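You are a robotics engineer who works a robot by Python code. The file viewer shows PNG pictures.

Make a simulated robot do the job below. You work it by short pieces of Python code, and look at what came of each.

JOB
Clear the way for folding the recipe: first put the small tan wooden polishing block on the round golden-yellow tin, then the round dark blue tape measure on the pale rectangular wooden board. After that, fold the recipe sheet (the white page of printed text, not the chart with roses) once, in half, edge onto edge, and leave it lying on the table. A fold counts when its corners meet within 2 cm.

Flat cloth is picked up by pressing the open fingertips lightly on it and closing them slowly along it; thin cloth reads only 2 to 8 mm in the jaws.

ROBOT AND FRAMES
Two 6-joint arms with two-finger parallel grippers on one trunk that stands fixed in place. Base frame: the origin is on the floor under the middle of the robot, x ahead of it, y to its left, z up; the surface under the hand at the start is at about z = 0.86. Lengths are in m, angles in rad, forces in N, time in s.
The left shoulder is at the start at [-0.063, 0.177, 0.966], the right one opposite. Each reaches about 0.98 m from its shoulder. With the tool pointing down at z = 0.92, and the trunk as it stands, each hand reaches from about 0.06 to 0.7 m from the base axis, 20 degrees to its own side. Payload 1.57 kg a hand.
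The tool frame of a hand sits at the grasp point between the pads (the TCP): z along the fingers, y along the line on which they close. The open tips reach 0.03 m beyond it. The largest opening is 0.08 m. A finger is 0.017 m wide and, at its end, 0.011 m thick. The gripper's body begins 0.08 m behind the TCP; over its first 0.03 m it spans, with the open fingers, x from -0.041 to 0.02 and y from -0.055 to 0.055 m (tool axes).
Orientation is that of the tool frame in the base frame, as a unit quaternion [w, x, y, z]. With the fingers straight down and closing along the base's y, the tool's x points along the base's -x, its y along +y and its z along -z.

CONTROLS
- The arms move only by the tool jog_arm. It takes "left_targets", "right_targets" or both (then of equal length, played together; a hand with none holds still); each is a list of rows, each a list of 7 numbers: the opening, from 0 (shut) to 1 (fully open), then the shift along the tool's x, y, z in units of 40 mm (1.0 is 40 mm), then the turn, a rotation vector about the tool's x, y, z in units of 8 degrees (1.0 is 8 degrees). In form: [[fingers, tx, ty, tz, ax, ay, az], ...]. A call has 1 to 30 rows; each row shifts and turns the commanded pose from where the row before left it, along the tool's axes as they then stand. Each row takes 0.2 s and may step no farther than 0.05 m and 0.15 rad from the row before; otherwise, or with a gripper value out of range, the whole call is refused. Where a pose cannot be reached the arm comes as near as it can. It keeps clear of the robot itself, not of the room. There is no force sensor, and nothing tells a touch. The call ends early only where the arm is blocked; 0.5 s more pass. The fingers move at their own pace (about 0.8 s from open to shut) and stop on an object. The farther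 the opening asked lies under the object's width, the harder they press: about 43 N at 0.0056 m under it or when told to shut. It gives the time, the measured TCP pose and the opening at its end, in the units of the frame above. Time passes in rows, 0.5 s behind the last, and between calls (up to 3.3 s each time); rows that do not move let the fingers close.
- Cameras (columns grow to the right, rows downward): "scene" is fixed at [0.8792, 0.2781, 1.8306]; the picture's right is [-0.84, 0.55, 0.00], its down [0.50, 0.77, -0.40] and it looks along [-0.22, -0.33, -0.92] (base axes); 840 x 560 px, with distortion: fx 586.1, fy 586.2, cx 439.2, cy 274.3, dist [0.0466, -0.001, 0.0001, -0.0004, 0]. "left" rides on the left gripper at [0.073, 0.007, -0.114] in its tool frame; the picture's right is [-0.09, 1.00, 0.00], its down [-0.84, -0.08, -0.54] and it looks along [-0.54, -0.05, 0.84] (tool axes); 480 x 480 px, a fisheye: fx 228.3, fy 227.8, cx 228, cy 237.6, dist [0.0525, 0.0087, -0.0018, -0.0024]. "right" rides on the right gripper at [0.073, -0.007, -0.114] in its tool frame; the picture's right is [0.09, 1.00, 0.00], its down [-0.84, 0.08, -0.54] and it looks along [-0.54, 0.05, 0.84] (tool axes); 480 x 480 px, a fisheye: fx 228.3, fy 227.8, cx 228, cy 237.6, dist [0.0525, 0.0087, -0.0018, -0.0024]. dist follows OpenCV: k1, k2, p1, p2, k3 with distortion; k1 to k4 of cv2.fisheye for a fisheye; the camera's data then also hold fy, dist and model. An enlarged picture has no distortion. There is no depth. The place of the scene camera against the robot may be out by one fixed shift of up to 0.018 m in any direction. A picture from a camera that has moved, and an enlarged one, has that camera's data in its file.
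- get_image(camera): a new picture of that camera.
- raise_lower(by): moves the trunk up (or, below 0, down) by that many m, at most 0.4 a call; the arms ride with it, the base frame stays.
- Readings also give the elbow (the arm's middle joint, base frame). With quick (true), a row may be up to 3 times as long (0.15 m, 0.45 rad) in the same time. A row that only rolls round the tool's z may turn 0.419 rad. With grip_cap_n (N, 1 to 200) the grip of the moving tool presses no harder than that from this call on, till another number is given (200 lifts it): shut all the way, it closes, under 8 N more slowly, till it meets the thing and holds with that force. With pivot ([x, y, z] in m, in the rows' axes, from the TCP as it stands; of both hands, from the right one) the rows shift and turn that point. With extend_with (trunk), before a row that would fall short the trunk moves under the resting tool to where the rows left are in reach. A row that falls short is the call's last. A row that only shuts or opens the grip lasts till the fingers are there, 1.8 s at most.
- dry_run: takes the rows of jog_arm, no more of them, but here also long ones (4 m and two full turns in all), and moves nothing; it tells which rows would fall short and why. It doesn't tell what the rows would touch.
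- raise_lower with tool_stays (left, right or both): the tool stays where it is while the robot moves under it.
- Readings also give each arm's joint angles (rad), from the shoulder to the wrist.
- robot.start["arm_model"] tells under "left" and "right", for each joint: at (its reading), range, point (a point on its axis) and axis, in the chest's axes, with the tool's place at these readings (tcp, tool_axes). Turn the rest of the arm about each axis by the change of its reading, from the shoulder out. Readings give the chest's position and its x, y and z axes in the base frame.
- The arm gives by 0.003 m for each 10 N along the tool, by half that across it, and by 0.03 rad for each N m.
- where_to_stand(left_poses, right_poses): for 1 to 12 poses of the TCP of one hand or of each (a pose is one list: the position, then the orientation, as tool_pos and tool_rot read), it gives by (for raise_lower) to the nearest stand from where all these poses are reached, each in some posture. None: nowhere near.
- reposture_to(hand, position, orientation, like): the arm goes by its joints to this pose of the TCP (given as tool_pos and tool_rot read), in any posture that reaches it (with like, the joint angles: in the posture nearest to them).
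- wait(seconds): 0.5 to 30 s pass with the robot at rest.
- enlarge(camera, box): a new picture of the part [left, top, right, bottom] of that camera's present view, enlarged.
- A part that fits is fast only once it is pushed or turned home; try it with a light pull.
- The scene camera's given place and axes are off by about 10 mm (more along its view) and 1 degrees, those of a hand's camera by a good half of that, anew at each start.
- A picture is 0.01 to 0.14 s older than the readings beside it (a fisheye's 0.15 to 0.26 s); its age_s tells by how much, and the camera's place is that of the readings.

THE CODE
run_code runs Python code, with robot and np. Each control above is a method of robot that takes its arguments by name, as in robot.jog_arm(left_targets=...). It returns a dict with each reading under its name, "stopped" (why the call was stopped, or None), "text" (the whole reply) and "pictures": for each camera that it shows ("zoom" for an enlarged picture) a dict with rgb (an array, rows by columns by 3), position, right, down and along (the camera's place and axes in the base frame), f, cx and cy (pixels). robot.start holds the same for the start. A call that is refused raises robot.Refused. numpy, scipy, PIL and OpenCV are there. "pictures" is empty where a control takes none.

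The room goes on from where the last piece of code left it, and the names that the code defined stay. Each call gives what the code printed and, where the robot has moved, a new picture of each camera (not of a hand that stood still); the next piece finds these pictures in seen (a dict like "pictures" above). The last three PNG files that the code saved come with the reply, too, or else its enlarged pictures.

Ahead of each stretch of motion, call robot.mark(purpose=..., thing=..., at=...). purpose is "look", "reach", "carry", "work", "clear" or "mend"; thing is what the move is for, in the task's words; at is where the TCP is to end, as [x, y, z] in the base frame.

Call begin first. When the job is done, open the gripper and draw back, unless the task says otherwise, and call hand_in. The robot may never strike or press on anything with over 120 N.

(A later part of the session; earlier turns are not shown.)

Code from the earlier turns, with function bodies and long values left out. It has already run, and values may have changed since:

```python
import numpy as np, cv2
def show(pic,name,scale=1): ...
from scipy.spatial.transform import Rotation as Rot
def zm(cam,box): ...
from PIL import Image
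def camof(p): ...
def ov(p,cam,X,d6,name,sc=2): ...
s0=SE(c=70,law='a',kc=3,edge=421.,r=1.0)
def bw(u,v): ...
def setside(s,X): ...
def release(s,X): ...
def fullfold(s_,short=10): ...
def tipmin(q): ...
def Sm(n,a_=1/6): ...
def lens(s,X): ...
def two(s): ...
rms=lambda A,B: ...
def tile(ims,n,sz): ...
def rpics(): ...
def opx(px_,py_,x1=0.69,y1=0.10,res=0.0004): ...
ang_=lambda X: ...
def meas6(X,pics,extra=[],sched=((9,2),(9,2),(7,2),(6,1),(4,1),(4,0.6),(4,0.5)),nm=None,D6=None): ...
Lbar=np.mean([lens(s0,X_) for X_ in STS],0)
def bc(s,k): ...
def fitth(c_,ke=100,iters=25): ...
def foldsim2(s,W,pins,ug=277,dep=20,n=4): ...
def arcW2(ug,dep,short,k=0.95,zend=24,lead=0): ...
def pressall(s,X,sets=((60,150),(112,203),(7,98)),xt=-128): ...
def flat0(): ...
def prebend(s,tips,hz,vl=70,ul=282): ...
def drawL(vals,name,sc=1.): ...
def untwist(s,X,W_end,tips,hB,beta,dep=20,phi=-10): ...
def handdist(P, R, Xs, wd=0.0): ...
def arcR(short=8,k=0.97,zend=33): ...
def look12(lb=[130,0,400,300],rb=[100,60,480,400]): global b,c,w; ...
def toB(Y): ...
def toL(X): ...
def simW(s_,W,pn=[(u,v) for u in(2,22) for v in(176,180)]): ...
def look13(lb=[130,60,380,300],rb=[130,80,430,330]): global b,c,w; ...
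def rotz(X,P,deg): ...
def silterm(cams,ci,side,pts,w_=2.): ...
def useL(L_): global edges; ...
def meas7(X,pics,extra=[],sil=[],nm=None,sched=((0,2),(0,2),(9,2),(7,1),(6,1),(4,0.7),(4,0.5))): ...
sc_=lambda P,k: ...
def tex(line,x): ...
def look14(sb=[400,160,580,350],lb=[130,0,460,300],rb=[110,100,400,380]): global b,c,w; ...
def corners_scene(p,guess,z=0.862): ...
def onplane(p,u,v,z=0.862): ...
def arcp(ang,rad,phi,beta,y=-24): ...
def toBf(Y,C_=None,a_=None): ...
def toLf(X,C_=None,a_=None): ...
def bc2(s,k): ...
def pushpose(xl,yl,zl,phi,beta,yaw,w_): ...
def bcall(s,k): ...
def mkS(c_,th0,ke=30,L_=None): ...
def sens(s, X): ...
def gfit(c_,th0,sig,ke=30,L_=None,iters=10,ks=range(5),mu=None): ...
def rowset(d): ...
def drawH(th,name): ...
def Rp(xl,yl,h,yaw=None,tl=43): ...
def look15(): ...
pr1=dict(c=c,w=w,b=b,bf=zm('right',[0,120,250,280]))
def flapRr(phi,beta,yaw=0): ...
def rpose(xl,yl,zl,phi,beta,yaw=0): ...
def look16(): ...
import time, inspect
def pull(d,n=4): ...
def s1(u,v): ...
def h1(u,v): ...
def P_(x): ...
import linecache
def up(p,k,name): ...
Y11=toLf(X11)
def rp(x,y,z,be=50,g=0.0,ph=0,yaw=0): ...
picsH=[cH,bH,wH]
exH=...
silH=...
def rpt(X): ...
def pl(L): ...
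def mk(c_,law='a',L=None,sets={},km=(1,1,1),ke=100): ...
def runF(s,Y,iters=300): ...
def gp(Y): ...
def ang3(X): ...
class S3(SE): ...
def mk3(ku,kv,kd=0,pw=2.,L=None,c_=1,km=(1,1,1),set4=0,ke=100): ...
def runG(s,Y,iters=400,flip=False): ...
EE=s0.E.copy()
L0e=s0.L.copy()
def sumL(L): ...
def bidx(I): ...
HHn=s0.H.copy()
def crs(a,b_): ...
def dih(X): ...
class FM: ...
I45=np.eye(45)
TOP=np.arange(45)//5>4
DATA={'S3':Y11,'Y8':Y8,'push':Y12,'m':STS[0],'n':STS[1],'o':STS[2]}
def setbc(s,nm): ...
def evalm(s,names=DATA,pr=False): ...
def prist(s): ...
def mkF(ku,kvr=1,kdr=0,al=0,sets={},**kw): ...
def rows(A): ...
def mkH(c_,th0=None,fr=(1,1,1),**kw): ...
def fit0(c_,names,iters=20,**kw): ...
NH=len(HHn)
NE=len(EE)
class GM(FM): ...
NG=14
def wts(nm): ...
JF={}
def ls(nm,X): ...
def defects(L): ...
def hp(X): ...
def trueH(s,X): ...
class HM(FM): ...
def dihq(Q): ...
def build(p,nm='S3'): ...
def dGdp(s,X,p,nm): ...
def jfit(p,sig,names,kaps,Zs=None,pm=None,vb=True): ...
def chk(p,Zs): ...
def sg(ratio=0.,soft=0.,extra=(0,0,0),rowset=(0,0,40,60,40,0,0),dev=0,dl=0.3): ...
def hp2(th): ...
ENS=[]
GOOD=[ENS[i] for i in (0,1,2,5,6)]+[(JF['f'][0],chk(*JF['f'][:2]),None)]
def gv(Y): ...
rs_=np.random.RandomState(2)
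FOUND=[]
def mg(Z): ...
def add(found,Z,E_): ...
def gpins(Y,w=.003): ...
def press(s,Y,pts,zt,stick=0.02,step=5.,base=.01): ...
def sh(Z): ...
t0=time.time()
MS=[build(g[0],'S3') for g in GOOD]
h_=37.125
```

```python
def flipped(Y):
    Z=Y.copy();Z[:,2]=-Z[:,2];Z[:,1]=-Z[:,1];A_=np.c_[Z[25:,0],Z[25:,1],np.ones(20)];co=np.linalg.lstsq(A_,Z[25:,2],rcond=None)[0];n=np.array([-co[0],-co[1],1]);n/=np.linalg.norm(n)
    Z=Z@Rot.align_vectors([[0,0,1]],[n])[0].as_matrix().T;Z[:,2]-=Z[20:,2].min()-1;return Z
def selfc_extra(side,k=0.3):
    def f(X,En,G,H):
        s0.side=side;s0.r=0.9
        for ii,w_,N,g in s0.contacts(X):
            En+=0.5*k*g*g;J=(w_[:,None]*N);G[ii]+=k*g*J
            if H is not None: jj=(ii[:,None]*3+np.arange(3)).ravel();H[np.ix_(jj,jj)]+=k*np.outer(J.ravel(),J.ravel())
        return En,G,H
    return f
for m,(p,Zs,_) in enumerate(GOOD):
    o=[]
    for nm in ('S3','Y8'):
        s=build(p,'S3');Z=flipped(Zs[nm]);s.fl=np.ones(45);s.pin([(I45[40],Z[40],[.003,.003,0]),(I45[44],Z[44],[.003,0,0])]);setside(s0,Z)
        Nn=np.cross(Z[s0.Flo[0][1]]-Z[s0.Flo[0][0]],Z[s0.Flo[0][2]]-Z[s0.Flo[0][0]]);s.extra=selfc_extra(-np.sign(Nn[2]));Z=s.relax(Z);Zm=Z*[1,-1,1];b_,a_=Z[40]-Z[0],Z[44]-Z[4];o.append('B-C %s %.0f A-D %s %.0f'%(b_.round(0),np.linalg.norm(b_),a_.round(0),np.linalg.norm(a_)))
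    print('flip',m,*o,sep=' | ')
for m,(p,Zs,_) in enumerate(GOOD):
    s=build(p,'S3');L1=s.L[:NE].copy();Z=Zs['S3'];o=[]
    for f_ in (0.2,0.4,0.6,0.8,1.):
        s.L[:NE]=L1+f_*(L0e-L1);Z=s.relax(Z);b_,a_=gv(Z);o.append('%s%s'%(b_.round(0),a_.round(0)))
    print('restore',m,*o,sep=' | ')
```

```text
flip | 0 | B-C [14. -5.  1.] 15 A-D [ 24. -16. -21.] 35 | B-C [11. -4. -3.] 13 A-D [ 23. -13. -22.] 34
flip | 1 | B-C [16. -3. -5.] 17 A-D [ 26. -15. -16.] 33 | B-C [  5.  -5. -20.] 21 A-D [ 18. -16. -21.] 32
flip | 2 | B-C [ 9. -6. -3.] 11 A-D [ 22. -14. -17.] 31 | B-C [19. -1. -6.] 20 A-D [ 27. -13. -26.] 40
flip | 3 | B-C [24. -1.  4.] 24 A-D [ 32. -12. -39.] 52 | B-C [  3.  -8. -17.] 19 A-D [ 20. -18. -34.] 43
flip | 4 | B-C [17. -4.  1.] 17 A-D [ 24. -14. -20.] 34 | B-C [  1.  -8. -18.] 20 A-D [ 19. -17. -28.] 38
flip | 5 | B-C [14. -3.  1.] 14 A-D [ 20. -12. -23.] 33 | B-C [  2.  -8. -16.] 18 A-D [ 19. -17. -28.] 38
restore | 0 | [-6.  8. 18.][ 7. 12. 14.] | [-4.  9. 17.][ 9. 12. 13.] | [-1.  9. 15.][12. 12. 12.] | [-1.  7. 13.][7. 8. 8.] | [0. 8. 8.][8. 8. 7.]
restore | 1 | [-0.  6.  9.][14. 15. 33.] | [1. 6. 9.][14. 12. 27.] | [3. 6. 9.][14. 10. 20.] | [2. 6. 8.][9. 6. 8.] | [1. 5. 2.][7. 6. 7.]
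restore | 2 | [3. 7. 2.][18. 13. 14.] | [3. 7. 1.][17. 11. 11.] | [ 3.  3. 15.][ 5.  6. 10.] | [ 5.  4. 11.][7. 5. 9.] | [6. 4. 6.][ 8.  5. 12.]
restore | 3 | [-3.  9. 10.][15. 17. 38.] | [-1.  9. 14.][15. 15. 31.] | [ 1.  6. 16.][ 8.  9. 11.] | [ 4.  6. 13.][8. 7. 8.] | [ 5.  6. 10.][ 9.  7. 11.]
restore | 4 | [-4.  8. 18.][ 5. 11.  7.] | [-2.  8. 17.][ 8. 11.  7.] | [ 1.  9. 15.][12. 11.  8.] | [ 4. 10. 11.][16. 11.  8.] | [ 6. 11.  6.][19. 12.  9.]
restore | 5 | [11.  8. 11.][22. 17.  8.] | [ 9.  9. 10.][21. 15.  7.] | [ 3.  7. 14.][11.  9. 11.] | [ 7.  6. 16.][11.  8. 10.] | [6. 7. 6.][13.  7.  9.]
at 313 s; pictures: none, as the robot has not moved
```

```python
Es=np.sort(EE,1);isl=lambda r_:(Es[:,1]-Es[:,0]==1)&(Es[:,0]//5==r_)
def morph(s,Z,Lt,n=5):
    L1=s.L[:NE].copy()
    for f_ in np.linspace(0,1,n+1)[1:]: s.L[:NE]=L1+f_*(Lt-L1);Z=s.relax(Z,iters=40 if f_<1 else 200)
    return Z
for nm,msk in (('v6',isl(6)),('v5',isl(5)),('v5+v6',isl(5)|isl(6)),('v6+v7',isl(6)|isl(7)),('v5-7',isl(5)|isl(6)|isl(7))):
    Lt=np.where(msk,np.maximum(L0e-0.2,Lbar),Lbar);print(nm,'defects',defects(Lt)[:,3:].round(0).tolist())
    for st in ('S3','Y8'):
        o=[]
        for p,Zs,_ in GOOD:
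            s=build(p,'S3');Z=morph(s,Zs[st],s.L[:NE]+(Lt-Lbar));b_,a_=gv(Z);o.append('%s%s'%(b_.round(0).astype(int),a_.round(0).astype(int))+sh(Z))
        print('   ',st,*o,sep=' | ')
```

```text
v6 defects [[], [], [], [], [], [], []]
    | S3 | [16 10 18][31 17  7]26/36 | [-3  8 24][13 18 20]26/30 | [11 17 14][37 22  8]24/44 | [20 10 13][36 17  6]26/40 | [22  8 16][32 14  7]28/36 | [16  7 13][29 15  8]22/33
    | Y8 | [16 10 18][31 17  7]26/36 | [-3  8 24][13 18 20]26/30 | [ 1 11 28][19 23 19]30/36 | [ 3  6 12][18 15 34]14/41 | [-1 10 25][16 19 18]27/31 | [ 9 12 14][27 20  8]21/34
v5 defects [[], [], [], [], [], [], []]
    | S3 | [10  9  3][27 15  7]14/32 | [17  6  1][31 13  8]18/35 | [ 5  3 -1][18  9  7] 6/22 | [3 3 7][15 14 38] 8/43 | [14  3  2][25 13 17]14/33 | [3 3 9][15 14 39]10/44
    | Y8 | [-9  4 20][ 1 10 16]22/19 | [10  8  5][24 14  9]14/30 | [-2  4  2][14 11 23] 5/29 | [3 3 7][15 14 38] 8/43 | [5 4 5][19 16 32] 8/41 | [3 3 9][15 14 39]10/44
v5+v6 defects [[], [], [], [], [], [], []]
    | S3 | [13  4 20][22 10 11]25/27 | [-1  6  2][14 10 12] 7/21 | [12  9 18][27 14 12]23/33 | [15  2 18][22  8 14]23/27 | [ 9  6 21][20 13 12]23/27 | [13  2 17][20  8 21]22/30
    | Y8 | [13  4 20][22 10 11]25/27 | [-1  6  2][14 10 12] 7/21 | [ 9 10 19][27 15 12]24/33 | [ 0  7 21][15 16 26]22/34 | [ 4  6 21][17 15 20]22/30 | [ 1  7 24][15 16 22]25/32
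v6+v7 defects [[], [], [], [], [], [], []]
    | S3 | [16 11 14][32 17  7]24/36 | [-8 11 18][13 18 19]23/29 | [12 17 10][39 22  7]22/45 | [20 11 10][38 17  6]25/42 | [22  9 12][33 14  7]26/36 | [16  8  9][30 15  8]20/34
    | Y8 | [16 11 14][32 17  7]24/36 | [-8 11 18][13 18 19]23/29 | [-3 13 25][19 23 19]28/35 | [3 6 7][18 14 35]10/42 | [-4 11 21][15 18 17]24/29 | [ 9 13 10][27 20  8]18/35
v5-7 defects [[], [], [], [], [], [], []]
    | S3 | [13  4 16][22 10 10]21/26 | [ 0  5 12][12 11 25]13/30 | [10 10 11][28 14 10]18/33 | [14  2 12][22  8 15]19/28 | [14  4 15][22 11 10]21/26 | [12  2 12][20  8 20]17/30
    | Y8 | [13  4 16][22 10 10]21/26 | [ 0  5 12][12 11 25]13/30 | [ 8 11 12][27 15 10]19/33 | [ 5  5 11][17 11 26]13/33 | [ 2  7 14][17 14 21]16/30 | [-2  8 17][15 15 24]19/32
at 313 s; pictures: none, as the robot has not moved
```

```python
MUT,MUP=0.6,0.25
def fric(s,Xp,eps=0.15):
    N=0.3*np.maximum(s.fl-Xp[:,2],0);N=np.minimum(N,0.5);mu=np.where(TOP,MUP,MUT)*N+1e-5;ii=np.arange(45)*3
    def f(X,En,G,H):
        d=(X-Xp)[:,:2];r=np.sqrt((d*d).sum(1)+eps*eps);En+=mu@r;k=mu/r;G[:,:2]+=k[:,None]*d
        if H is not None: H[ii,ii]+=k;H[ii+1,ii+1]+=k
        return En,G,H
    return f
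def stepf(s,Z,pins,iters=20):
    s.pin(pins) if pins else s.pin([(I45[0],Z[0],[0,0,0])]);s.extra=fric(s,Z);Z=s.relax(Z,iters=iters,tol=1e-4);s.extra=None;return Z
def settle(s,Z,n=4):
    for i in range(n): Z=stepf(s,Z,[],iters=40)
    return Z
def cpts(side,u,dep=13): v0,v1=(2,dep) if side=='L' else (208,210-dep);return [(u-7,v0),(u+7,v0),(u,v1)]
def cframe(P):
    o=P.mean(0);t=P[1]-P[0];t/=np.linalg.norm(t);l=P[2]-(P[0]+P[1])/2;l-=t*(l@t);l/=np.linalg.norm(l);return o,np.stack([t,l,np.cross(t,l)],1)
def cori(side,phi,beta,F0):
    # frame with pitch phi (t up) and the jaw's inward direction sloping down by beta; heading as F0
    e1=F0[:,0]*[1,1,0];e1/=np.linalg.norm(e1);e2=np.array([-e1[1],e1[0],0])*(-1 if side=='L' else 1);ph,be=np.radians([phi,beta]);t=np.cos(ph)*e1+np.sin(ph)*np.array([0,0,1]);n=-np.sin(ph)*e1+np.cos(ph)*np.array([0,0,1]);l=np.cos(be)*e2-np.sin(be)*n;return np.stack([t,l,np.cross(t,l)],1)
def clampsim(s,Z,grips,moves,kc=2.,step=5.):
    """grips: [(side,u)], moves: list of stages, each a list per grip of (dx,dy,dz,phi,beta)"""
    W=[np.array([bw(*q) for q in cpts(*g)]) for g in grips];F=[cframe(w@Z) for w in W];loc_=[(w@Z-o)@R for w,(o,R) in zip(W,F)];cur=list(F);out=[]
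    for st in moves:
        tg=[(F[i][0]+np.array(m[:3]),cori(grips[i][0],m[3],m[4],F[i][1])) for i,m in enumerate(st)];rv=[Rot.from_matrix(t[1]@c[1].T).as_rotvec() for t,c in zip(tg,cur)]
        n=int(max(2,max(np.linalg.norm(t[0]-c[0])/step for t,c in zip(tg,cur)),max(np.linalg.norm(r_) for r_ in rv)/0.1))
        for a in np.linspace(0,1,n+1)[1:]:
            pins=[]
            for i in range(len(grips)):
                o=cur[i][0]+a*(tg[i][0]-cur[i][0]);R=Rot.from_rotvec(a*rv[i]).as_matrix()@cur[i][1];pins+=[(w,o+R@l,[kc]*3) for w,l in zip(W[i],loc_[i])]
            Z=stepf(s,Z,pins)
        Z=stepf(s,Z,pins);cur=tg;out.append(Z)
    for k in (0.1,0.02,0.004,0.001): Z=stepf(s,Z,[(w,p_,[k]*3) for w,p_,_ in pins])
    return settle(s,Z),out
t0=time.time()
for s,g in zip(MS,GOOD):
    Z0=g[1]['Y8'];a=[(0,0,2,-20,20),(0,0,3,0,22)];b_=[(0,1.5,2,-20,20),(0,-1.5,3,0,22)]
    Z,o=clampsim(s,Z0,[('L',208),('R',208)],[a,b_,a]);print('clamped',gp(o[0]),'| pulled',gp(o[1]),'| free',gp(Z),round(time.time()-t0))
```

```text
clamped B-C [-3.  5.  1.] 6 A-D [16. 16. 45.] 50 | pulled B-C [-2.  5.  1.] 6 A-D [16. 15. 47.] 52 | free B-C [-6.  6. 18.] 20 A-D [ 4. 11. 14.] 18 0
clamped B-C [-5.  7.  2.] 8 A-D [14. 18. 45.] 50 | pulled B-C [-4.  6.  4.] 8 A-D [14. 17. 47.] 52 | free B-C [-2.  6.  7.] 9 A-D [14. 17. 39.] 45 1
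clamped B-C [-3.  6.  2.] 7 A-D [16. 17. 46.] 51 | pulled B-C [-2.  5.  3.] 6 A-D [16. 16. 49.] 54 | free B-C [-2.  5.  2.] 6 A-D [15. 17. 44.] 49 1
clamped B-C [-4.  7.  1.] 8 A-D [16. 18. 47.] 53 | pulled B-C [-3.  7.  2.] 8 A-D [15. 17. 51.] 56 | free B-C [-2.  6.  3.] 7 A-D [15. 18. 44.] 49 1
clamped B-C [-2.  7.  4.] 8 A-D [17. 18. 43.] 50 | pulled B-C [-2.  6.  4.] 8 A-D [18. 16. 42.] 49 | free B-C [-6.  7. 19.] 22 A-D [ 1. 11.  6.] 13 1
clamped B-C [-2.  6.  1.] 7 A-D [16. 18. 47.] 53 | pulled B-C [-2.  6.  2.] 7 A-D [16. 17. 49.] 54 | free B-C [-2.  6.  2.] 6 A-D [15. 17. 44.] 50 1
at 313 s; pictures: none, as the robot has not moved
```

```python
def clampsim(s,Z,grips,moves,kc=40.,step=5.,iters=30):
    W=[np.array([bw(*q) for q in cpts(*g)]) for g in grips];F=[cframe(w@Z) for w in W];loc_=[(w@Z-o)@R for w,(o,R) in zip(W,F)];cur=list(F);out=[]
    for st in moves:
        tg=[(F[i][0]+np.array(m[:3]),cori(grips[i][0],m[3],m[4],F[i][1])) for i,m in enumerate(st)];rv=[Rot.from_matrix(t[1]@c[1].T).as_rotvec() for t,c in zip(tg,cur)]
        n=int(max(2,max(np.linalg.norm(t[0]-c[0])/step for t,c in zip(tg,cur)),max(np.linalg.norm(r_) for r_ in rv)/0.08))
        for a in np.linspace(0,1,n+1)[1:]:
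            pins=[]
            for i in range(len(grips)):
                o=cur[i][0]+a*(tg[i][0]-cur[i][0]);R=Rot.from_rotvec(a*rv[i]).as_matrix()@cur[i][1];pins+=[(w,o+R@l,[kc]*3) for w,l in zip(W[i],loc_[i])]
            Z=stepf(s,Z,pins,iters)
        Z=stepf(s,Z,pins,iters);cur=tg;out.append(Z)
    for k in (3,0.5,0.1,0.02,0.004,0.001): Z=stepf(s,Z,[(w,p_,[k]*3) for w,p_,_ in pins],iters)
    return settle(s,Z),out
t0=time.time()
for s,g in zip(MS,GOOD):
    Z0=g[1]['Y8'];a=[(0,0,2,-20,20),(0,0,3,0,22)];b_=[(0,1.5,2,-20,20),(0,-1.5,3,0,22)]
    print(s.it,[np.degrees(np.arcsin(cframe(np.array([bw(*q) for q in cpts(*gg)])@Z0)[1][2,:2])).round(0) for gg in (('L',208),('R',208))])
    Z,o=clampsim(s,Z0,[('L',208),('R',208)],[a,b_,a]);print('clamped',gp(o[0]),'| pulled',gp(o[1]),'| free',gp(Z),round(time.time()-t0))
print(o[0][:,2].reshape(9,5).T.round(0))
```

```text
6 [array([-7., -2.]), array([-2., -5.])]
clamped B-C [17. -4.  5.] 18 A-D [23.  8. 40.] 46 | pulled B-C [20. -3.  9.] 22 A-D [25.  6. 40.] 48 | free B-C [20.  4. 11.] 23 A-D [28. 16.  8.] 33 0
2 [array([-6., -2.]), array([-6., -9.])]
clamped B-C [18. -6. 10.] 21 A-D [21.  7. 40.] 46 | pulled B-C [19. -5.  9.] 22 A-D [22.  5. 41.] 46 | free B-C [17.  6. 11.] 21 A-D [26. 17.  9.] 32 1
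1 [array([-6., -2.]), array([-1., -8.])]
clamped B-C [19. -5.  9.] 22 A-D [22.  8. 39.] 46 | pulled B-C [21. -6. 12.] 25 A-D [24.  5. 37.] 44 | free B-C [-1.  4. 22.] 22 A-D [ 4. 10. 13.] 17 1
2 [array([-12.,  -3.]), array([  0., -10.])]
clamped B-C [16. -0.  8.] 18 A-D [25. 11. 39.] 47 | pulled B-C [18. -0.  9.] 20 A-D [26.  9. 40.] 48 | free B-C [13. 10. 11.] 20 A-D [28. 22.  7.] 36 1
4 [array([-6., -0.]), array([-3., -5.])]
clamped B-C [17. -3.  9.] 20 A-D [23.  8. 37.] 45 | pulled B-C [20. -4. 13.] 24 A-D [24.  6. 37.] 45 | free B-C [16. 11. 12.] 23 A-D [31. 21.  9.] 39 2
2 [array([-13.,  -3.]), array([-2., -8.])]
clamped B-C [15.  0. 10.] 18 A-D [24. 12. 40.] 48 | pulled B-C [17.  1. 12.] 21 A-D [25. 10. 41.] 49 | free B-C [10.  9. 12.] 18 A-D [24. 20.  9.] 33 2
[[ 2.  1.  5. 12. 46. 48. 35. 30. 12.]
 [ 1.  1.  9. 11. 41. 33. 31. 17.  2.]
 [ 1.  1.  1.  9. 43. 35. 29. 32. 27.]
 [ 5.  5.  3. 10. 44. 31. 25. 20. 19.]
 [ 1.  1.  0. 11. 47. 41. 41. 33. 41.]]
at 313 s; pictures: none, as the robot has not moved
```

```python
def poke(s,Z,pts,moves,stick=0.05,hold_=[],step=5.,zero=False):
    """pts: material points; moves: list of displacement arrays (npts,3) from their start"""
    W=[bw(*q) for q in pts];P=np.array([w@Z for w in W]);hp_=[(bw(*q),bw(*q)@Z,[1,1,1]) for q in hold_];cur=np.zeros((len(W),3));out=[]
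    for m in moves:
        m=np.array(m,float);n=int(max(2,np.abs(m-cur).max()/step))
        for a in np.linspace(0,1,n+1)[1:]:
            pins=[(w,p+d,[stick,stick,1]) for w,p,d in zip(W,P,cur+a*(m-cur))];Z=stepf(s,Z,pins+hp_)
        cur=m;out.append(Z)
    for k in (0.02,0.006,0.002,0.0006): Z=stepf(s,Z,[(w,p_,[k]*3) for w,p_,_ in pins]+hp_)
    return settle(s,Z),out
Z3=[g[1]['S3'] for g in GOOD];t0=time.time()
for row,col in ((4,3),(4.5,3),(5,3),(5.5,3),(6,3),(4,2),(5,2),(6,2),(7,3),(7,1),(8,1),(5,1),(5,3.8),(7,3.8)):
    for dz in (25,60):
        print('lift',row,col,dz,[sh(poke(s,Z,[(row*h_,col*52.5)],[[(0,0,dz)],[(0,0,5)]],stick=0.002,step=8)[0]) for s,Z in zip(MS,Z3)],round(time.time()-t0))
for col in (3.7,2.9,1,0.3):
    for dx in (-25,-45,-70):
        print('push',col,dx,[sh(poke(s,Z,[(296,col*52.5)],[[(dx,0,0)],[(-10,0,0)]],stick=0.3,hold_=[(30,20),(30,190)],step=8)[0]) for s,Z in zip(MS,Z3)],round(time.time()-t0))
```

```text
lift 4 3 25 ['16/34', '17/33', '18/36', '17/33', '17/33', '20/31'] 1
lift 4 3 60 ['20/40', '26/43', '20/40', '19/36', '18/36', '21/32'] 3
lift 4.5 3 25 ['18/32', '22/34', '18/36', '19/31', '19/33', '21/31'] 4
lift 4.5 3 60 ['20/39', '23/16', '21/41', '19/35', '20/11', '21/32'] 6
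lift 5 3 25 ['20/19', '13/31', '13/29', '18/31', '21/11', '14/35'] 7
lift 5 3 60 ['20/19', '23/16', '24/16', '19/31', '21/11', '21/31'] 10
lift 5.5 3 25 ['21/19', '23/16', '26/21', '15/32', '21/12', '27/24'] 11
lift 5.5 3 60 ['21/19', '23/16', '26/21', '16/32', '21/12', '21/30'] 13
lift 6 3 25 ['21/19', '23/17', '12/29', '14/32', '21/12', '10/41'] 15
lift 6 3 60 ['21/19', '13/31', '26/21', '15/32', '22/13', '27/24'] 17
lift 4 2 25 ['16/35', '17/34', '18/38', '17/33', '17/34', '21/31'] 18
lift 4 2 60 ['18/38', '20/37', '19/39', '18/35', '17/35', '21/32'] 21
lift 5 2 25 ['20/18', '19/34', '14/30', '18/31', '21/11', '15/33'] 23
lift 5 2 60 ['20/18', '20/34', '25/20', '19/31', '21/11', '16/31'] 25
lift 6 2 25 ['20/18', '18/33', '13/29', '15/32', '21/12', '11/40'] 27
lift 6 2 60 ['20/18', '18/33', '13/29', '15/32', '21/12', '21/30'] 29
lift 7 3 25 ['12/38', '13/37', '11/33', '14/32', '21/12', ' 5/49'] 30
lift 7 3 60 ['21/19', '13/37', '10/33', ' 5/48', '21/12', ' 5/49'] 32
lift 7 1 25 ['20/18', '19/34', '23/41', '17/31', '16/33', '20/31'] 34
lift 7 1 60 ['20/18', '19/34', '23/41', '17/31', '20/11', '20/31'] 36
lift 8 1 25 ['17/33', '13/36', '18/36', '17/31', '17/33', '20/31'] 37
lift 8 1 60 ['12/30', '13/36', '18/36', '17/33', '17/33', '20/31'] 39
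lift 5 1 25 ['20/18', '18/33', '11/30', '15/32', '20/11', '10/41'] 40
lift 5 1 60 ['20/18', '20/35', ' 8/35', '16/32', '20/11', '11/40'] 42
lift 5 3.8 25 ['21/19', '19/33', '11/32', '16/31', '22/13', '11/39'] 43
lift 5 3.8 60 ['21/19', '22/34', '26/22', '18/31', '22/13', '21/30'] 45
lift 7 3.8 25 ['13/36', '12/37', '12/29', '14/32', '15/34', '13/36'] 46
lift 7 3.8 60 ['21/19', '12/37', '10/33', ' 5/48', '22/13', ' 5/49'] 49
push 3.7 -25 [' 6/45', ' 8/44', ' 8/35', ' 5/48', ' 8/43', ' 6/50'] 50
push 3.7 -45 [' 6/45', ' 8/44', '15/48', ' 5/48', ' 8/43', '27/23'] 52
push 3.7 -70 [' 6/45', '10/25', '15/48', ' 4/48', ' 8/43', '27/23'] 55
push 2.9 -25 [' 6/46', ' 8/44', '15/48', ' 4/48', '21/12', '27/23'] 57
push 2.9 -45 ['22/21', ' 8/44', '25/20', ' 4/48', '21/12', '27/23'] 58
push 2.9 -70 ['22/21', '14/31', '25/20', ' 4/48', '21/12', '27/23'] 60
push 1 -25 ['20/18', ' 8/44', ' 7/35', ' 4/48', '20/11', ' 4/49'] 62
push 1 -45 ['20/18', ' 8/44', ' 7/35', ' 4/48', '20/11', ' 4/49'] 64
push 1 -70 ['20/18', ' 8/44', ' 7/35', ' 4/48', '20/11', ' 4/49'] 66
push 0.3 -25 ['20/18', ' 8/44', ' 7/35', ' 4/48', '20/11', ' 4/49'] 67
push 0.3 -45 ['20/18', ' 8/44', ' 7/35', ' 4/48', '20/11', ' 4/49'] 69
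push 0.3 -70 ['20/18', ' 8/44', ' 7/35', ' 4/48', '20/11', ' 4/49'] 71
at 313 s; pictures: none, as the robot has not moved
```

```python
RES=[];rs_=np.random.RandomState(5)
def racts(rs):
    side='R' if rs.rand()<0.7 else 'L';u=rs.uniform(160,225) if side=='R' else rs.uniform(160,265)
    m1=(rs.uniform(-35,5),rs.uniform(-8,8),rs.uniform(-10,25),rs.uniform(-55,25),rs.uniform(-25,60))
    return [(side,u)],[[m1]]
def search(T_,gen,order=(0,3,5,1,2,4)):
    t0=time.time();n=0
    while time.time()-t0<T_:
        g,mv=gen(rs_);sc=[];n+=1
        for k,i in enumerate(order):
            try: Z,_=clampsim(MS[i],Z3[i],g,mv,iters=15,step=7);sc.append(mg(Z))
            except Exception as e: sc.append(99)
            if k==2 and min(sc)>19: break
        RES.append((g,mv,sc))
    print(n,'tried')
search(150,racts)
def top(n=15):
    R_=sorted([r for r in RES if len(r[2])==6],key=lambda r:np.minimum(r[2],28).mean())
    for g,mv,sc in R_[:n]: print([(a,round(b_)) for a,b_ in g],np.round(mv).astype(int).tolist(),np.round(sc))
top()
```

```text
138 tried
[('R', 185)] [[[-12, -7, 25, -44, -20]]] [15. 24. 24. 21. 24. 32.]
[('R', 172)] [[[-33, -3, 22, -35, -15]]] [15. 24. 25. 31. 24. 20.]
[('R', 182)] [[[-1, 0, 2, -5, -12]]] [16. 24. 25. 31. 24. 21.]
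[('R', 179)] [[[-27, -7, 16, -20, -12]]] [16. 24. 25. 31. 24. 21.]
at 313 s; pictures: none, as the robot has not moved
```

```python
t0=time.time();LAP=[]
for D_,so,sig in ((7,1.,sg(0,0,rowset=(0,)*7,dl=0.5)),(9,1.,sg(0,0,rowset=(0,)*7,dl=0.5)),(7,0.9,sg(0,0.3,rowset=(0,)*7,dl=0.5)),(7,0.9,sg(0.6,0.3,rowset=(0,)*7,dl=0.5)),(6,1.,sg(0,0,rowset=(0,0,40,60,40,0,0),dl=0.5)),(6,0.5,sg(0,0.5,rowset=(0,0,40,60,40,0,0),dl=0.5))):
    pm=np.zeros(NG+NH+NE);pm[0]=np.log(D_);pm[3]=so
    p,Zs=jfit(pm,sig,list(DATA),[1e-2]*2+[3e-3]*3+[1e-3]*4,pm=pm);p,Zs=jfit(p,sig,list(DATA),[3e-4]*5+[1e-4]*5+[3e-5]*3,Zs,pm=pm);o=chk(p,Zs);LAP.append((p,o,sig));print(round(time.time()-t0))
show(np.hstack([np.array(Image.fromarray(pr1[k]['rgb']).resize((640,640))) for k in ('c','w','bf')]),'w.png')
```

```text
kp 0.001 cost [ 607. 1038.  446.  360.  217.  148.] prior 96 D 2.4 ratios [1. 1.] soft 1.00 extra [0. 0. 0.] sets [0. 0. 0. 0. 0. 0. 0.] dev rms 0
kp 3e-05 cost [1696. 1132.  571.  725.  579.  518.] prior 444 D 2.3 ratios [1. 1.] soft 1.00 extra [0. 0. 0.] sets [0. 0. 0. 0. 0. 0. 0.] dev rms 0
[11.7  9.2  6.7 10.1 11.5  8.7] | B-C [-1. 15.  2.] 15 A-D [28. 28. 19.] 44 | B-C [3. 2. 2.] 4 A-D [11. 13. 26.] 31 | B-C [2. 5. 2.] 5 A-D [15. 16.  7.] 23
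7
kp 0.001 cost [ 566. 1027.  432.  366.  253.  127.] prior 83 D 2.2 ratios [1. 1.] soft 1.00 extra [0. 0. 0.] sets [0. 0. 0. 0. 0. 0. 0.] dev rms 0
kp 3e-05 cost [3165. 1637.  495.  579. 1367.  679.] prior 457 D 2.9 ratios [1. 1.] soft 1.00 extra [0. 0. 0.] sets [0. 0. 0. 0. 0. 0. 0.] dev rms 0
[21.  11.7  6.   6.2 17.7  8.5] | B-C [-6. 33.  2.] 34 A-D [43. 52.  5.] 68 | B-C [ 6. -7.  2.] 9 A-D [ 2.  7. 28.] 28 | B-C [2. 5. 2.] 6 A-D [15. 17. 10.] 24
14
kp 0.001 cost [688. 931. 574. 356. 264. 169.] prior 46 D 2.5 ratios [1. 1.] soft 1.02 extra [0. 0. 0.] sets [0. 0. 0. 0. 0. 0. 0.] dev rms 0
kp 3e-05 cost [2128. 1656.  408.  647.  481.  575.] prior 143 D 3.8 ratios [1. 1.] soft 1.18 extra [0. 0. 0.] sets [0. 0. 0. 0. 0. 0. 0.] dev rms 0
[16.5 10.8  5.  11.6  7.8  7.2] | B-C [0. 7. 2.] 7 A-D [13. 15. 17.] 26 | B-C [0. 7. 2.] 7 A-D [13. 15. 17.] 26 | B-C [-1.  7.  2.] 8 A-D [14. 15. 13.] 25
20
kp 0.001 cost [127. 272. 125. 232. 146. 137.] prior 185 D 5.5 ratios [1.4 3.2] soft 1.28 extra [0. 0. 0.] sets [0. 0. 0. 0. 0. 0. 0.] dev rms 0
kp 3e-05 cost [799. 508. 213. 296. 194. 239.] prior 215 D 5.1 ratios [1.9 3.9] soft 1.25 extra [0. 0. 0.] sets [0. 0. 0. 0. 0. 0. 0.] dev rms 0
[9.9 5.9 4.7 4.4 3.8 4.2] | B-C [7. 7. 7.] 12 A-D [20. 16.  9.] 27 | B-C [-6.  5.  3.] 8 A-D [16. 18. 30.] 39 | B-C [5. 5. 8.] 10 A-D [15. 14.  9.] 22
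26
kp 0.001 cost [407. 509. 180. 144.  92.  84.] prior 54 D 4.0 ratios [1. 1.] soft 1.00 extra [0. 0. 0.] sets [ 0.  0. 32. 69. 15.  0.  0.] dev rms 0
kp 3e-05 cost [1469. 4341.  206.  300.  268.  265.] prior 53 D 4.4 ratios [1. 1.] soft 1.00 extra [0. 0. 0.] sets [ 0.  0. 33. 75. 12.  0.  0.] dev rms 0
[12.3 16.9  3.8  8.9  5.8  4.7] | B-C [ 3. 10. 12.] 15 A-D [16. 17.  2.] 24 | B-C [ 4. 15.  2.] 16 A-D [29. 23.  2.] 38 | B-C [2. 5. 8.] 10 A-D [15. 13.  8.] 22
32
kp 0.001 cost [338. 659. 143. 114.  91. 112.] prior 69 D 6.0 ratios [1. 1.] soft 2.45 extra [0. 0. 0.] sets [ 0.  0. 40. 61.  8.  0.  0.] dev rms 0
kp 3e-05 cost [1315. 3268.  161.  380.  308.  206.] prior 69 D 6.0 ratios [1. 1.] soft 2.46 extra [0. 0. 0.] sets [ 0.  0. 40. 60.  8.  0.  0.] dev rms 0
[11.3 14.   4.6 11.2  6.2  4.8] | B-C [ 3. 13. 13.] 19 A-D [20. 20.  2.] 28 | B-C [-4. 14.  2.] 14 A-D [20. 21.  2.] 29 | B-C [ 4.  7. 11.] 14 A-D [14. 15.  9.] 22
38
at 313 s; pictures: w.png
```

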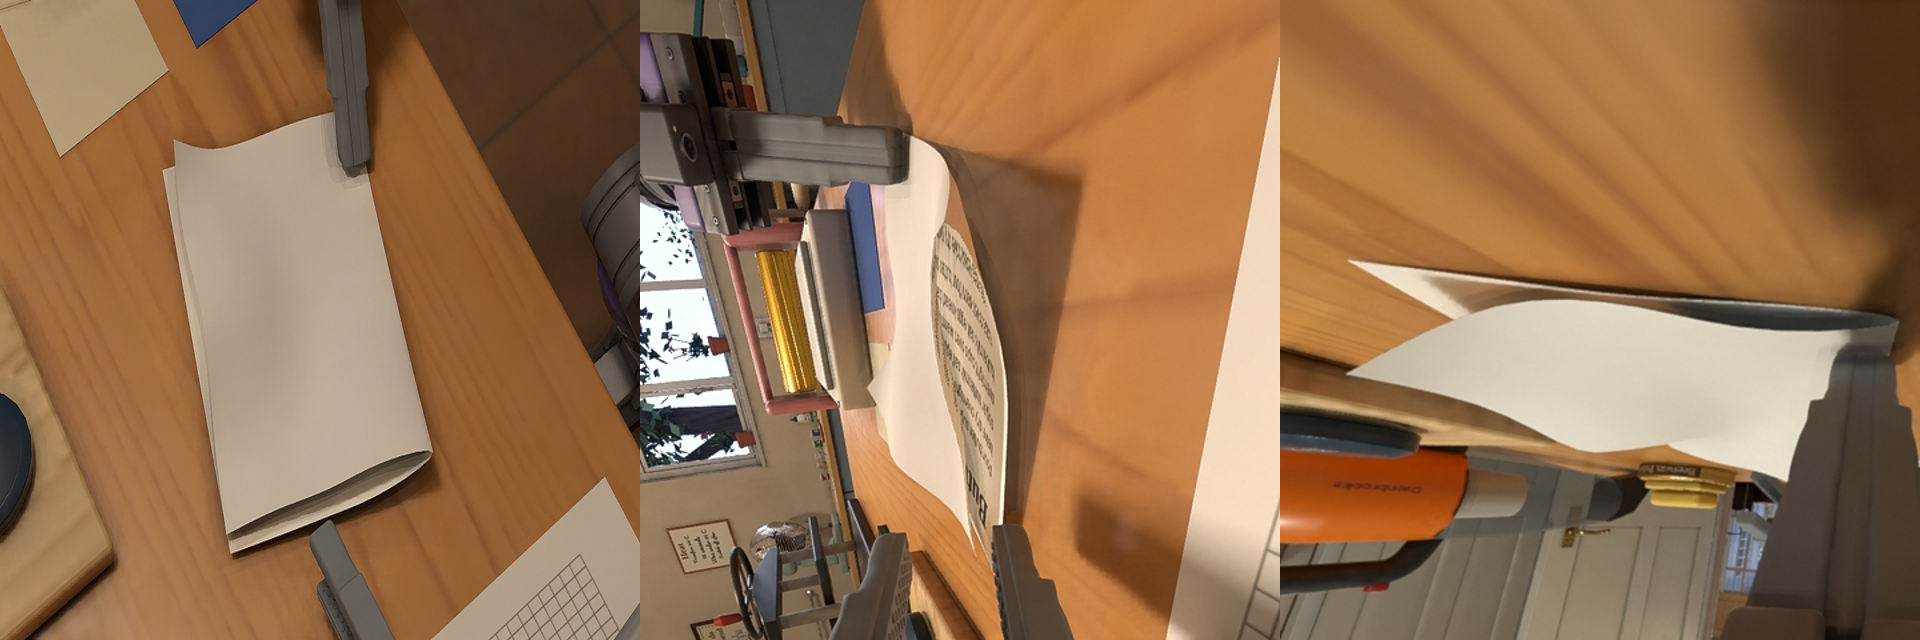

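```python
sigS=sg(0.7,0.4,rowset=(0,)*7,dev=0,dl=0.5);t0=time.time();SOFT=[]
for so,sig in ((1.2,sigS),(1.0,sg(0.7,0,rowset=(0,)*7,dev=6,dl=0.5)),(1.2,sg(0.7,0.4,rowset=(0,)*7,dev=5,dl=0.5))):
    pm=np.zeros(NG+NH+NE);pm[0]=np.log(5);pm[1:3]=np.log([1.3,3]);pm[3]=so;p=LAP[3][0].copy();p[3]=so
    p,Zs=jfit(p,sig,list(DATA),[1e-3]*4,pm=pm,vb=False);p,Zs=jfit(p,sig,list(DATA),[3e-4]*6+[1e-4]*6+[3e-5]*5+[1e-5]*4+[0]*3,Zs,pm=pm);o=chk(p,Zs);SOFT.append((p,o,sig));print(round(time.time()-t0))
for nm,g in [('soft',g) for g in SOFT]+[('set',g) for g in GOOD[:3]]:
    s=build(g[0],'S3');Z,held=press(s,g[1]['Y8'],[(4.25*h_,3.5*52.5)],4.);Z2,h2=press(s,g[1]['S3'],[(4.2*h_,v) for v in (15,80,130,195)],4.)
    print(nm,'held v4',held[20:25,2].round(0),gp(held),'-> v4',Z[20:25,2].round(0),gp(Z),'| all:',Z2[20:25,2].round(0),gp(Z2))
```

```text
kp 0 cost [1092. 3322.  636.  669.  478.  204.] prior 212 D 3.0 ratios [0.8 4. ] soft 1.14 extra [0. 0. 0.] sets [0. 0. 0. 0. 0. 0. 0.] dev rms 0
[ 8.5 14.5  7.9  7.7  7.5  3.9] | B-C [ 7. 10.  2.] 12 A-D [20. 16.  2.] 25 | B-C [-17.   8.  18.] 26 A-D [-7. 12. 14.] 19 | B-C [3. 7. 2.] 7 A-D [14. 15.  4.] 21
10
kp 0 cost [2473. 1023.  453.  440.  160.  109.] prior 286 D 4.9 ratios [0.9 3.1] soft 1.00 extra [0. 0. 0.] sets [0. 0. 0. 0. 0. 0. 0.] dev rms 9
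[14.2  8.2  7.6  5.3  4.   3.3] | B-C [-0.  8. -2.] 8 A-D [15. 18. 23.] 33 | B-C [-0.  8. -2.] 8 A-D [15. 18. 23.] 33 | B-C [ 1.  7. -1.] 7 A-D [13. 14. 11.] 23
18
kp 0 cost [2419.  215.  192.  673.  137.  123.] prior 197 D 4.7 ratios [1.  2.1] soft 0.98 extra [0. 0. 0.] sets [0. 0. 0. 0. 0. 0. 0.] dev rms 7
[14.3  5.4  4.6 13.1  3.6  3.3] | B-C [3. 4. 5.] 7 A-D [12. 12. 16.] 23 | B-C [-1.  3.  0.] 3 A-D [17. 15. 42.] 48 | B-C [4. 5. 7.] 9 A-D [13. 13. 10.] 21
25
soft held v4 [43. 20. 11.  2.  1.] B-C [ -1. -11.  31.] 33 A-D [-10.  -5.   2.] 11 -> v4 [27. 18. 21. 25. 31.] B-C [-20.   7.  20.] 29 A-D [-11.  10.  12.] 19 | all: [28. 20. 25. 31. 39.] B-C [-6.  6.  2.] 9 A-D [ 3. 11.  2.] 12
soft held v4 [31. 17.  7.  6.  1.] B-C [-6. -2.  1.] 6 A-D [-4.  6. 12.] 14 -> v4 [29. 28. 30. 37. 44.] B-C [-0.  8. -2.] 8 A-D [15. 18. 23.] 33 | all: [48. 50. 51. 49. 50.] B-C [66. 15. -2.] 68 A-D [85. 22. 11.] 88
soft held v4 [30. 18.  8.  3.  1.] B-C [-12.  -1.  19.] 22 A-D [-7.  1. -0.] 8 -> v4 [28. 25. 25. 28. 32.] B-C [-19.  10.  13.] 25 A-D [-2. 11.  5.] 13 | all: [29. 27. 28. 31. 35.] B-C [3. 4. 5.] 7 A-D [12. 12. 16.] 23
set held v4 [32. 18. 11.  3.  5.] B-C [-10.  -3.  16.] 19 A-D [-7.  1. 10.] 13 -> v4 [28. 24. 25. 28. 33.] B-C [-8.  7. 18.] 21 A-D [ 4. 12. 14.] 19 | all: [25. 22. 24. 28. 34.] B-C [-9.  9. 19.] 23 A-D [ 4. 13. 15.] 20
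set held v4 [26. 13.  6.  2.  9.] B-C [-5. -2. 13.] 14 A-D [-5.  6. 39.] 40 -> v4 [25. 23. 26. 31. 38.] B-C [-2.  6.  7.] 9 A-D [14. 17. 39.] 45 | all: [25. 23. 26. 31. 38.] B-C [-2.  6.  7.] 9 A-D [14. 17. 39.] 45
set held v4 [25. 13.  7.  3.  5.] B-C [-11.  -0.  24.] 26 A-D [-6.  5. 10.] 13 -> v4 [26. 22. 24. 28. 34.] B-C [-8.  8. 23.] 26 A-D [ 6. 15. 12.] 21 | all: [27. 23. 24. 28. 33.] B-C [-8.  8. 23.] 26 A-D [ 7. 16. 12.] 21
at 313 s; pictures: none, as the robot has not moved
```

```python
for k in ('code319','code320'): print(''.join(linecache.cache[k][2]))
up(pr1['c'],1.3,'o1.png');up(pr1['bf'],2,'o2.png');up(pr1['w'],2,'o3.png')
```

```text
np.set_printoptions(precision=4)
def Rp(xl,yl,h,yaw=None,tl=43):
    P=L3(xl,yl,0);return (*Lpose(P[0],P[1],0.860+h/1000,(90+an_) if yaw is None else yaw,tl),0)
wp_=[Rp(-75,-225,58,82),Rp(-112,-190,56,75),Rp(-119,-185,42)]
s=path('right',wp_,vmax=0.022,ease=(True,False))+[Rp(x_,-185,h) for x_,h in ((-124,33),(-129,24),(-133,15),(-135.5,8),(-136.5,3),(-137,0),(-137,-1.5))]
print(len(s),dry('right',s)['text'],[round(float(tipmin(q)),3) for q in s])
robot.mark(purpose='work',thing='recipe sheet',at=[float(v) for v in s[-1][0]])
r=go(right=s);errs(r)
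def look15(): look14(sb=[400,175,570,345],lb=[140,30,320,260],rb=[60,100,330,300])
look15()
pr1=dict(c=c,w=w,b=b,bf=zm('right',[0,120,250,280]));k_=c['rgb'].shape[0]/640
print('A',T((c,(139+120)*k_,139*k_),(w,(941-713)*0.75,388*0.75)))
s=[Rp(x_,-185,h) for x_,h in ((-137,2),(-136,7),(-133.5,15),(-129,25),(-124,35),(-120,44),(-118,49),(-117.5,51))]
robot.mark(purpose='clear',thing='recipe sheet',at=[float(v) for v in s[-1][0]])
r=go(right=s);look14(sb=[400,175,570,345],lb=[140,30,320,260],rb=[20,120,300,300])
at 313 s; pictures: o1.png, o2.png, o3.png
```

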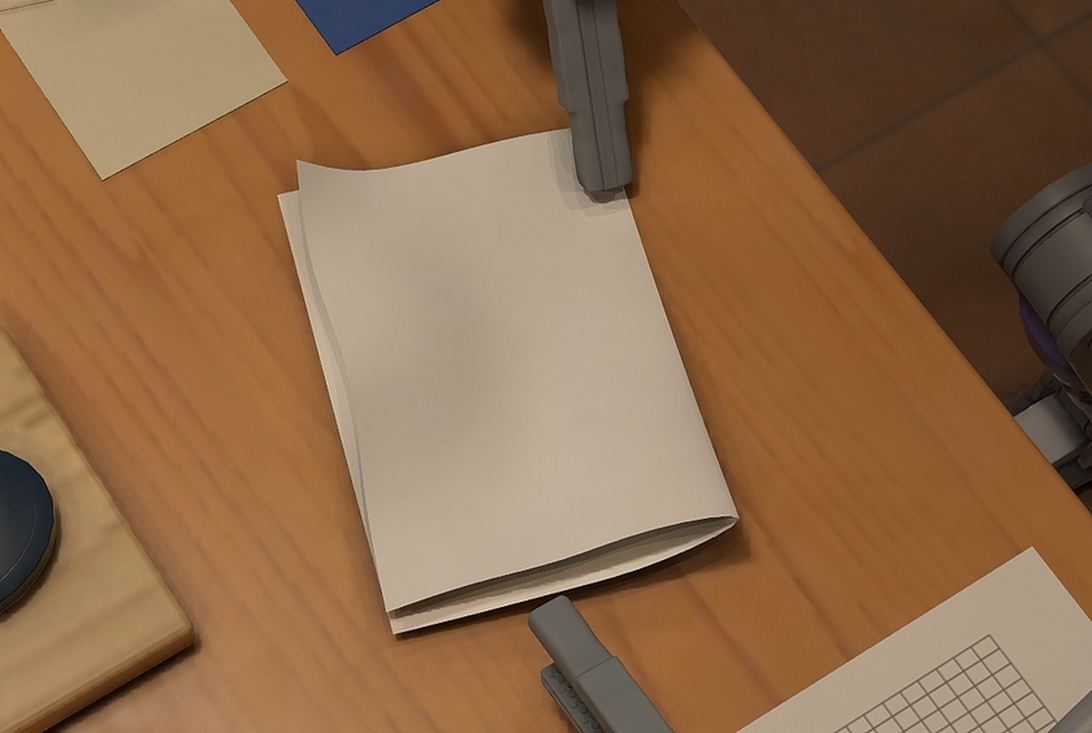

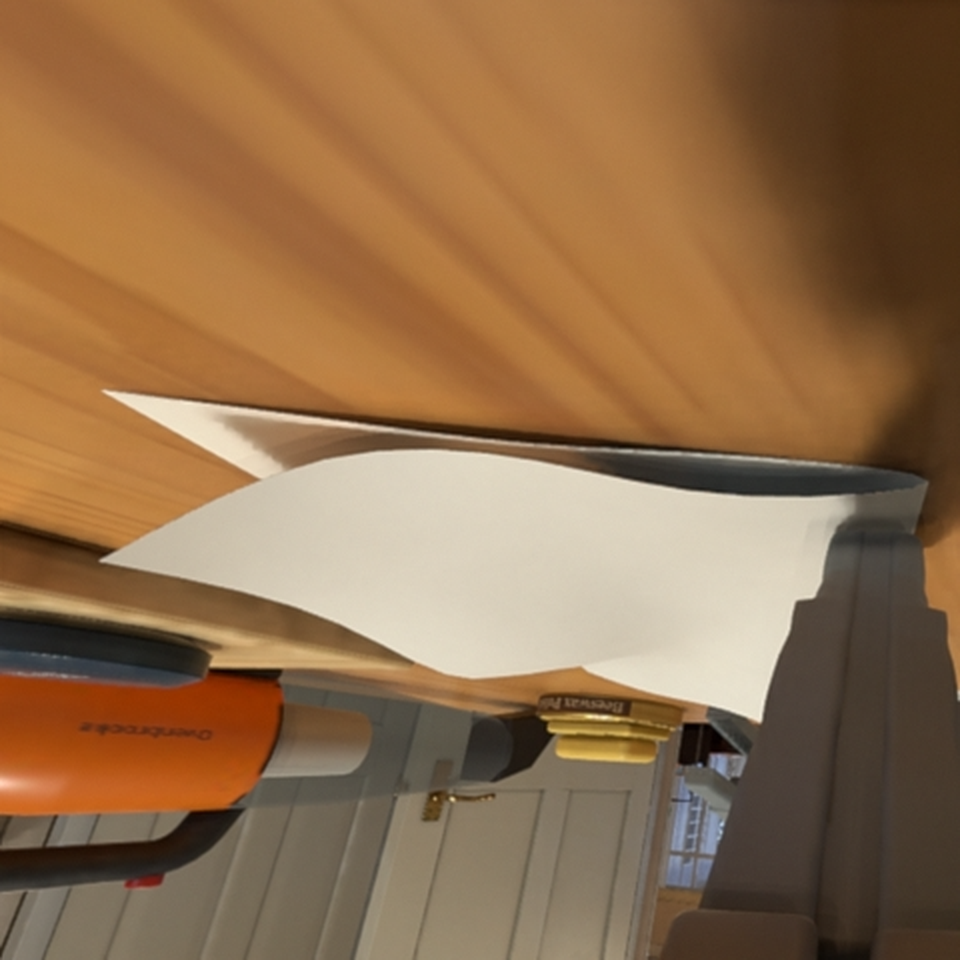

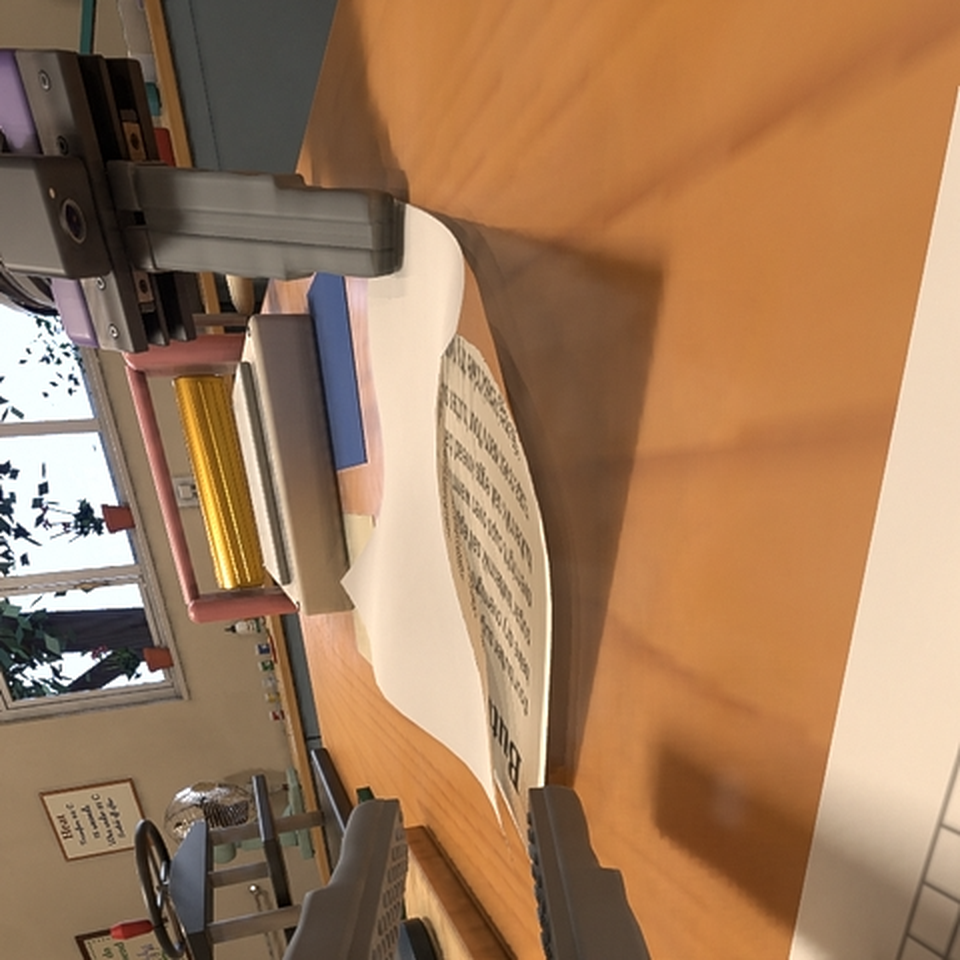

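```python
picsPush,exPush,silPush=picsH,exH,silH
picsP=[pr1['c'],pr1['bf'],pr1['w']];useL(Lbar)
exP=[(0,np.array([[297,210.],[0,210.],[0,0.],[297,0.]]),sc_([[297,160],[277,195],[394,634],[388,612]],1.3),2.),(1,np.array([[297,210.],[0,210.]]),sc_([[100,560],[103,391]],2),1.),(2,np.array([[297,210.]]),sc_([[341,581]],2),1.)]
silP=[(0,'R',sc_([[330,168],[380,171],[430,158],[480,143],[530,132],[565,129]],1.3),1.),(0,'N',sc_([[300,230],[318,295],[340,355],[355,420],[362,480],[372,545]],1.3),1.),(0,'L',sc_([[430,598],[500,576],[580,555],[650,528],[710,517],[738,518],[715,540],[650,563],[560,592],[470,616]],1.3),0.7),
(1,'R',sc_([[180,517],[260,480],[340,457],[430,449],[530,458],[620,477],[700,491],[800,496],[880,492],[927,483],[800,460],[650,448],[500,438],[300,415]],2),1.),(1,'N',sc_([[200,585],[300,606],[370,638],[430,668],[475,679],[530,673]],2),1.),
(2,'L',sc_([[457,335],[442,360],[438,440],[448,520],[470,610],[487,690],[493,770],[485,360],[510,415],[535,490],[549,570],[551,680],[546,780]],2),1.),(2,'N',sc_([[358,630],[378,690],[420,728],[460,760],[492,800]],2),1.),(2,'R',sc_([[366,300],[374,380],[382,460],[378,520],[360,555]],2),0.7)]
Zg=press(MS[1],GOOD[1][1]['Y8'],[(4.25*h_,3.5*52.5)],4.)[1]
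XP,D6P,M=meas7(toBf(Zg),picsP,exP,silP,sched=((0,2),(0,2),(0,1),(0,1)));useL(None);YP=rpt(XP)
ov(picsP[1],camof(picsP[1]),XP,D6P[1],'o1.png',1.3)
cH=zm('scene',[400,175,570,345]);wH=zm('left',[160,90,310,290]);bH=zm('right',[120,0,400,260])
show(np.hstack([np.array(Image.fromarray(p['rgb']).resize((960,960),Image.LANCZOS)) for p in (bH,wH)]),'o2.png');up(cH,1.3,'o3.png')
```

```text
[] [ 1.9  1.1  0.4  0.2  2.6  2.4  1.  11.7  0.5  8.5  0.5  4.8  0.  13.6  4.3]
[[ 8.  5.  6.  5.  1.]
 [ 9.  8.  8.  6.  2.]
 [12.  7.  4.  4.  3.]
 [19.  9.  3.  1.  2.]
 [37. 18.  7.  3.  4.]
 [38. 28.  9.  1. 10.]
 [26. 20.  8.  4.  7.]
 [23.  8. 27. 16.  8.]
 [15. 11. 36. 27. 30.]]
[[  -1.    0.    8.   -2. -104.    6.   -3. -208.    1.]
 [ -38.    0.    9.  -39. -104.    8.  -40. -208.    2.]
 [ -75.    0.   12.  -76. -104.    4.  -77. -208.    3.]
 [-112.    0.   19. -113. -103.    3. -114. -208.    2.]
 [-144.   -4.   37. -149. -103.    7. -151. -208.    4.]
 [-108.   -7.   38. -114. -104.    9. -114. -207.   10.]
 [ -73.   -7.   26.  -76. -105.    8.  -77. -208.    7.]
 [ -36.   -7.   23.  -45. -104.   27.  -40. -207.    8.]
 [  -0.   -7.   15.   -9. -103.   36.  -12. -207.   30.]]
 v1[ 1 -3 -8 -4] v2[11  9  2 -7] v3[28 16 11  6] v4[162 157 173 180] v5[35 16 -2  4] v6[ -9  17 -26 -23] v7[ -6  26   5 -15] other 61
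B-C [ 1. -7.  7.] 9.7 A-D [-9.  2. 30.] 30.9
at 313 s; pictures: o1.png, o2.png, o3.png
```

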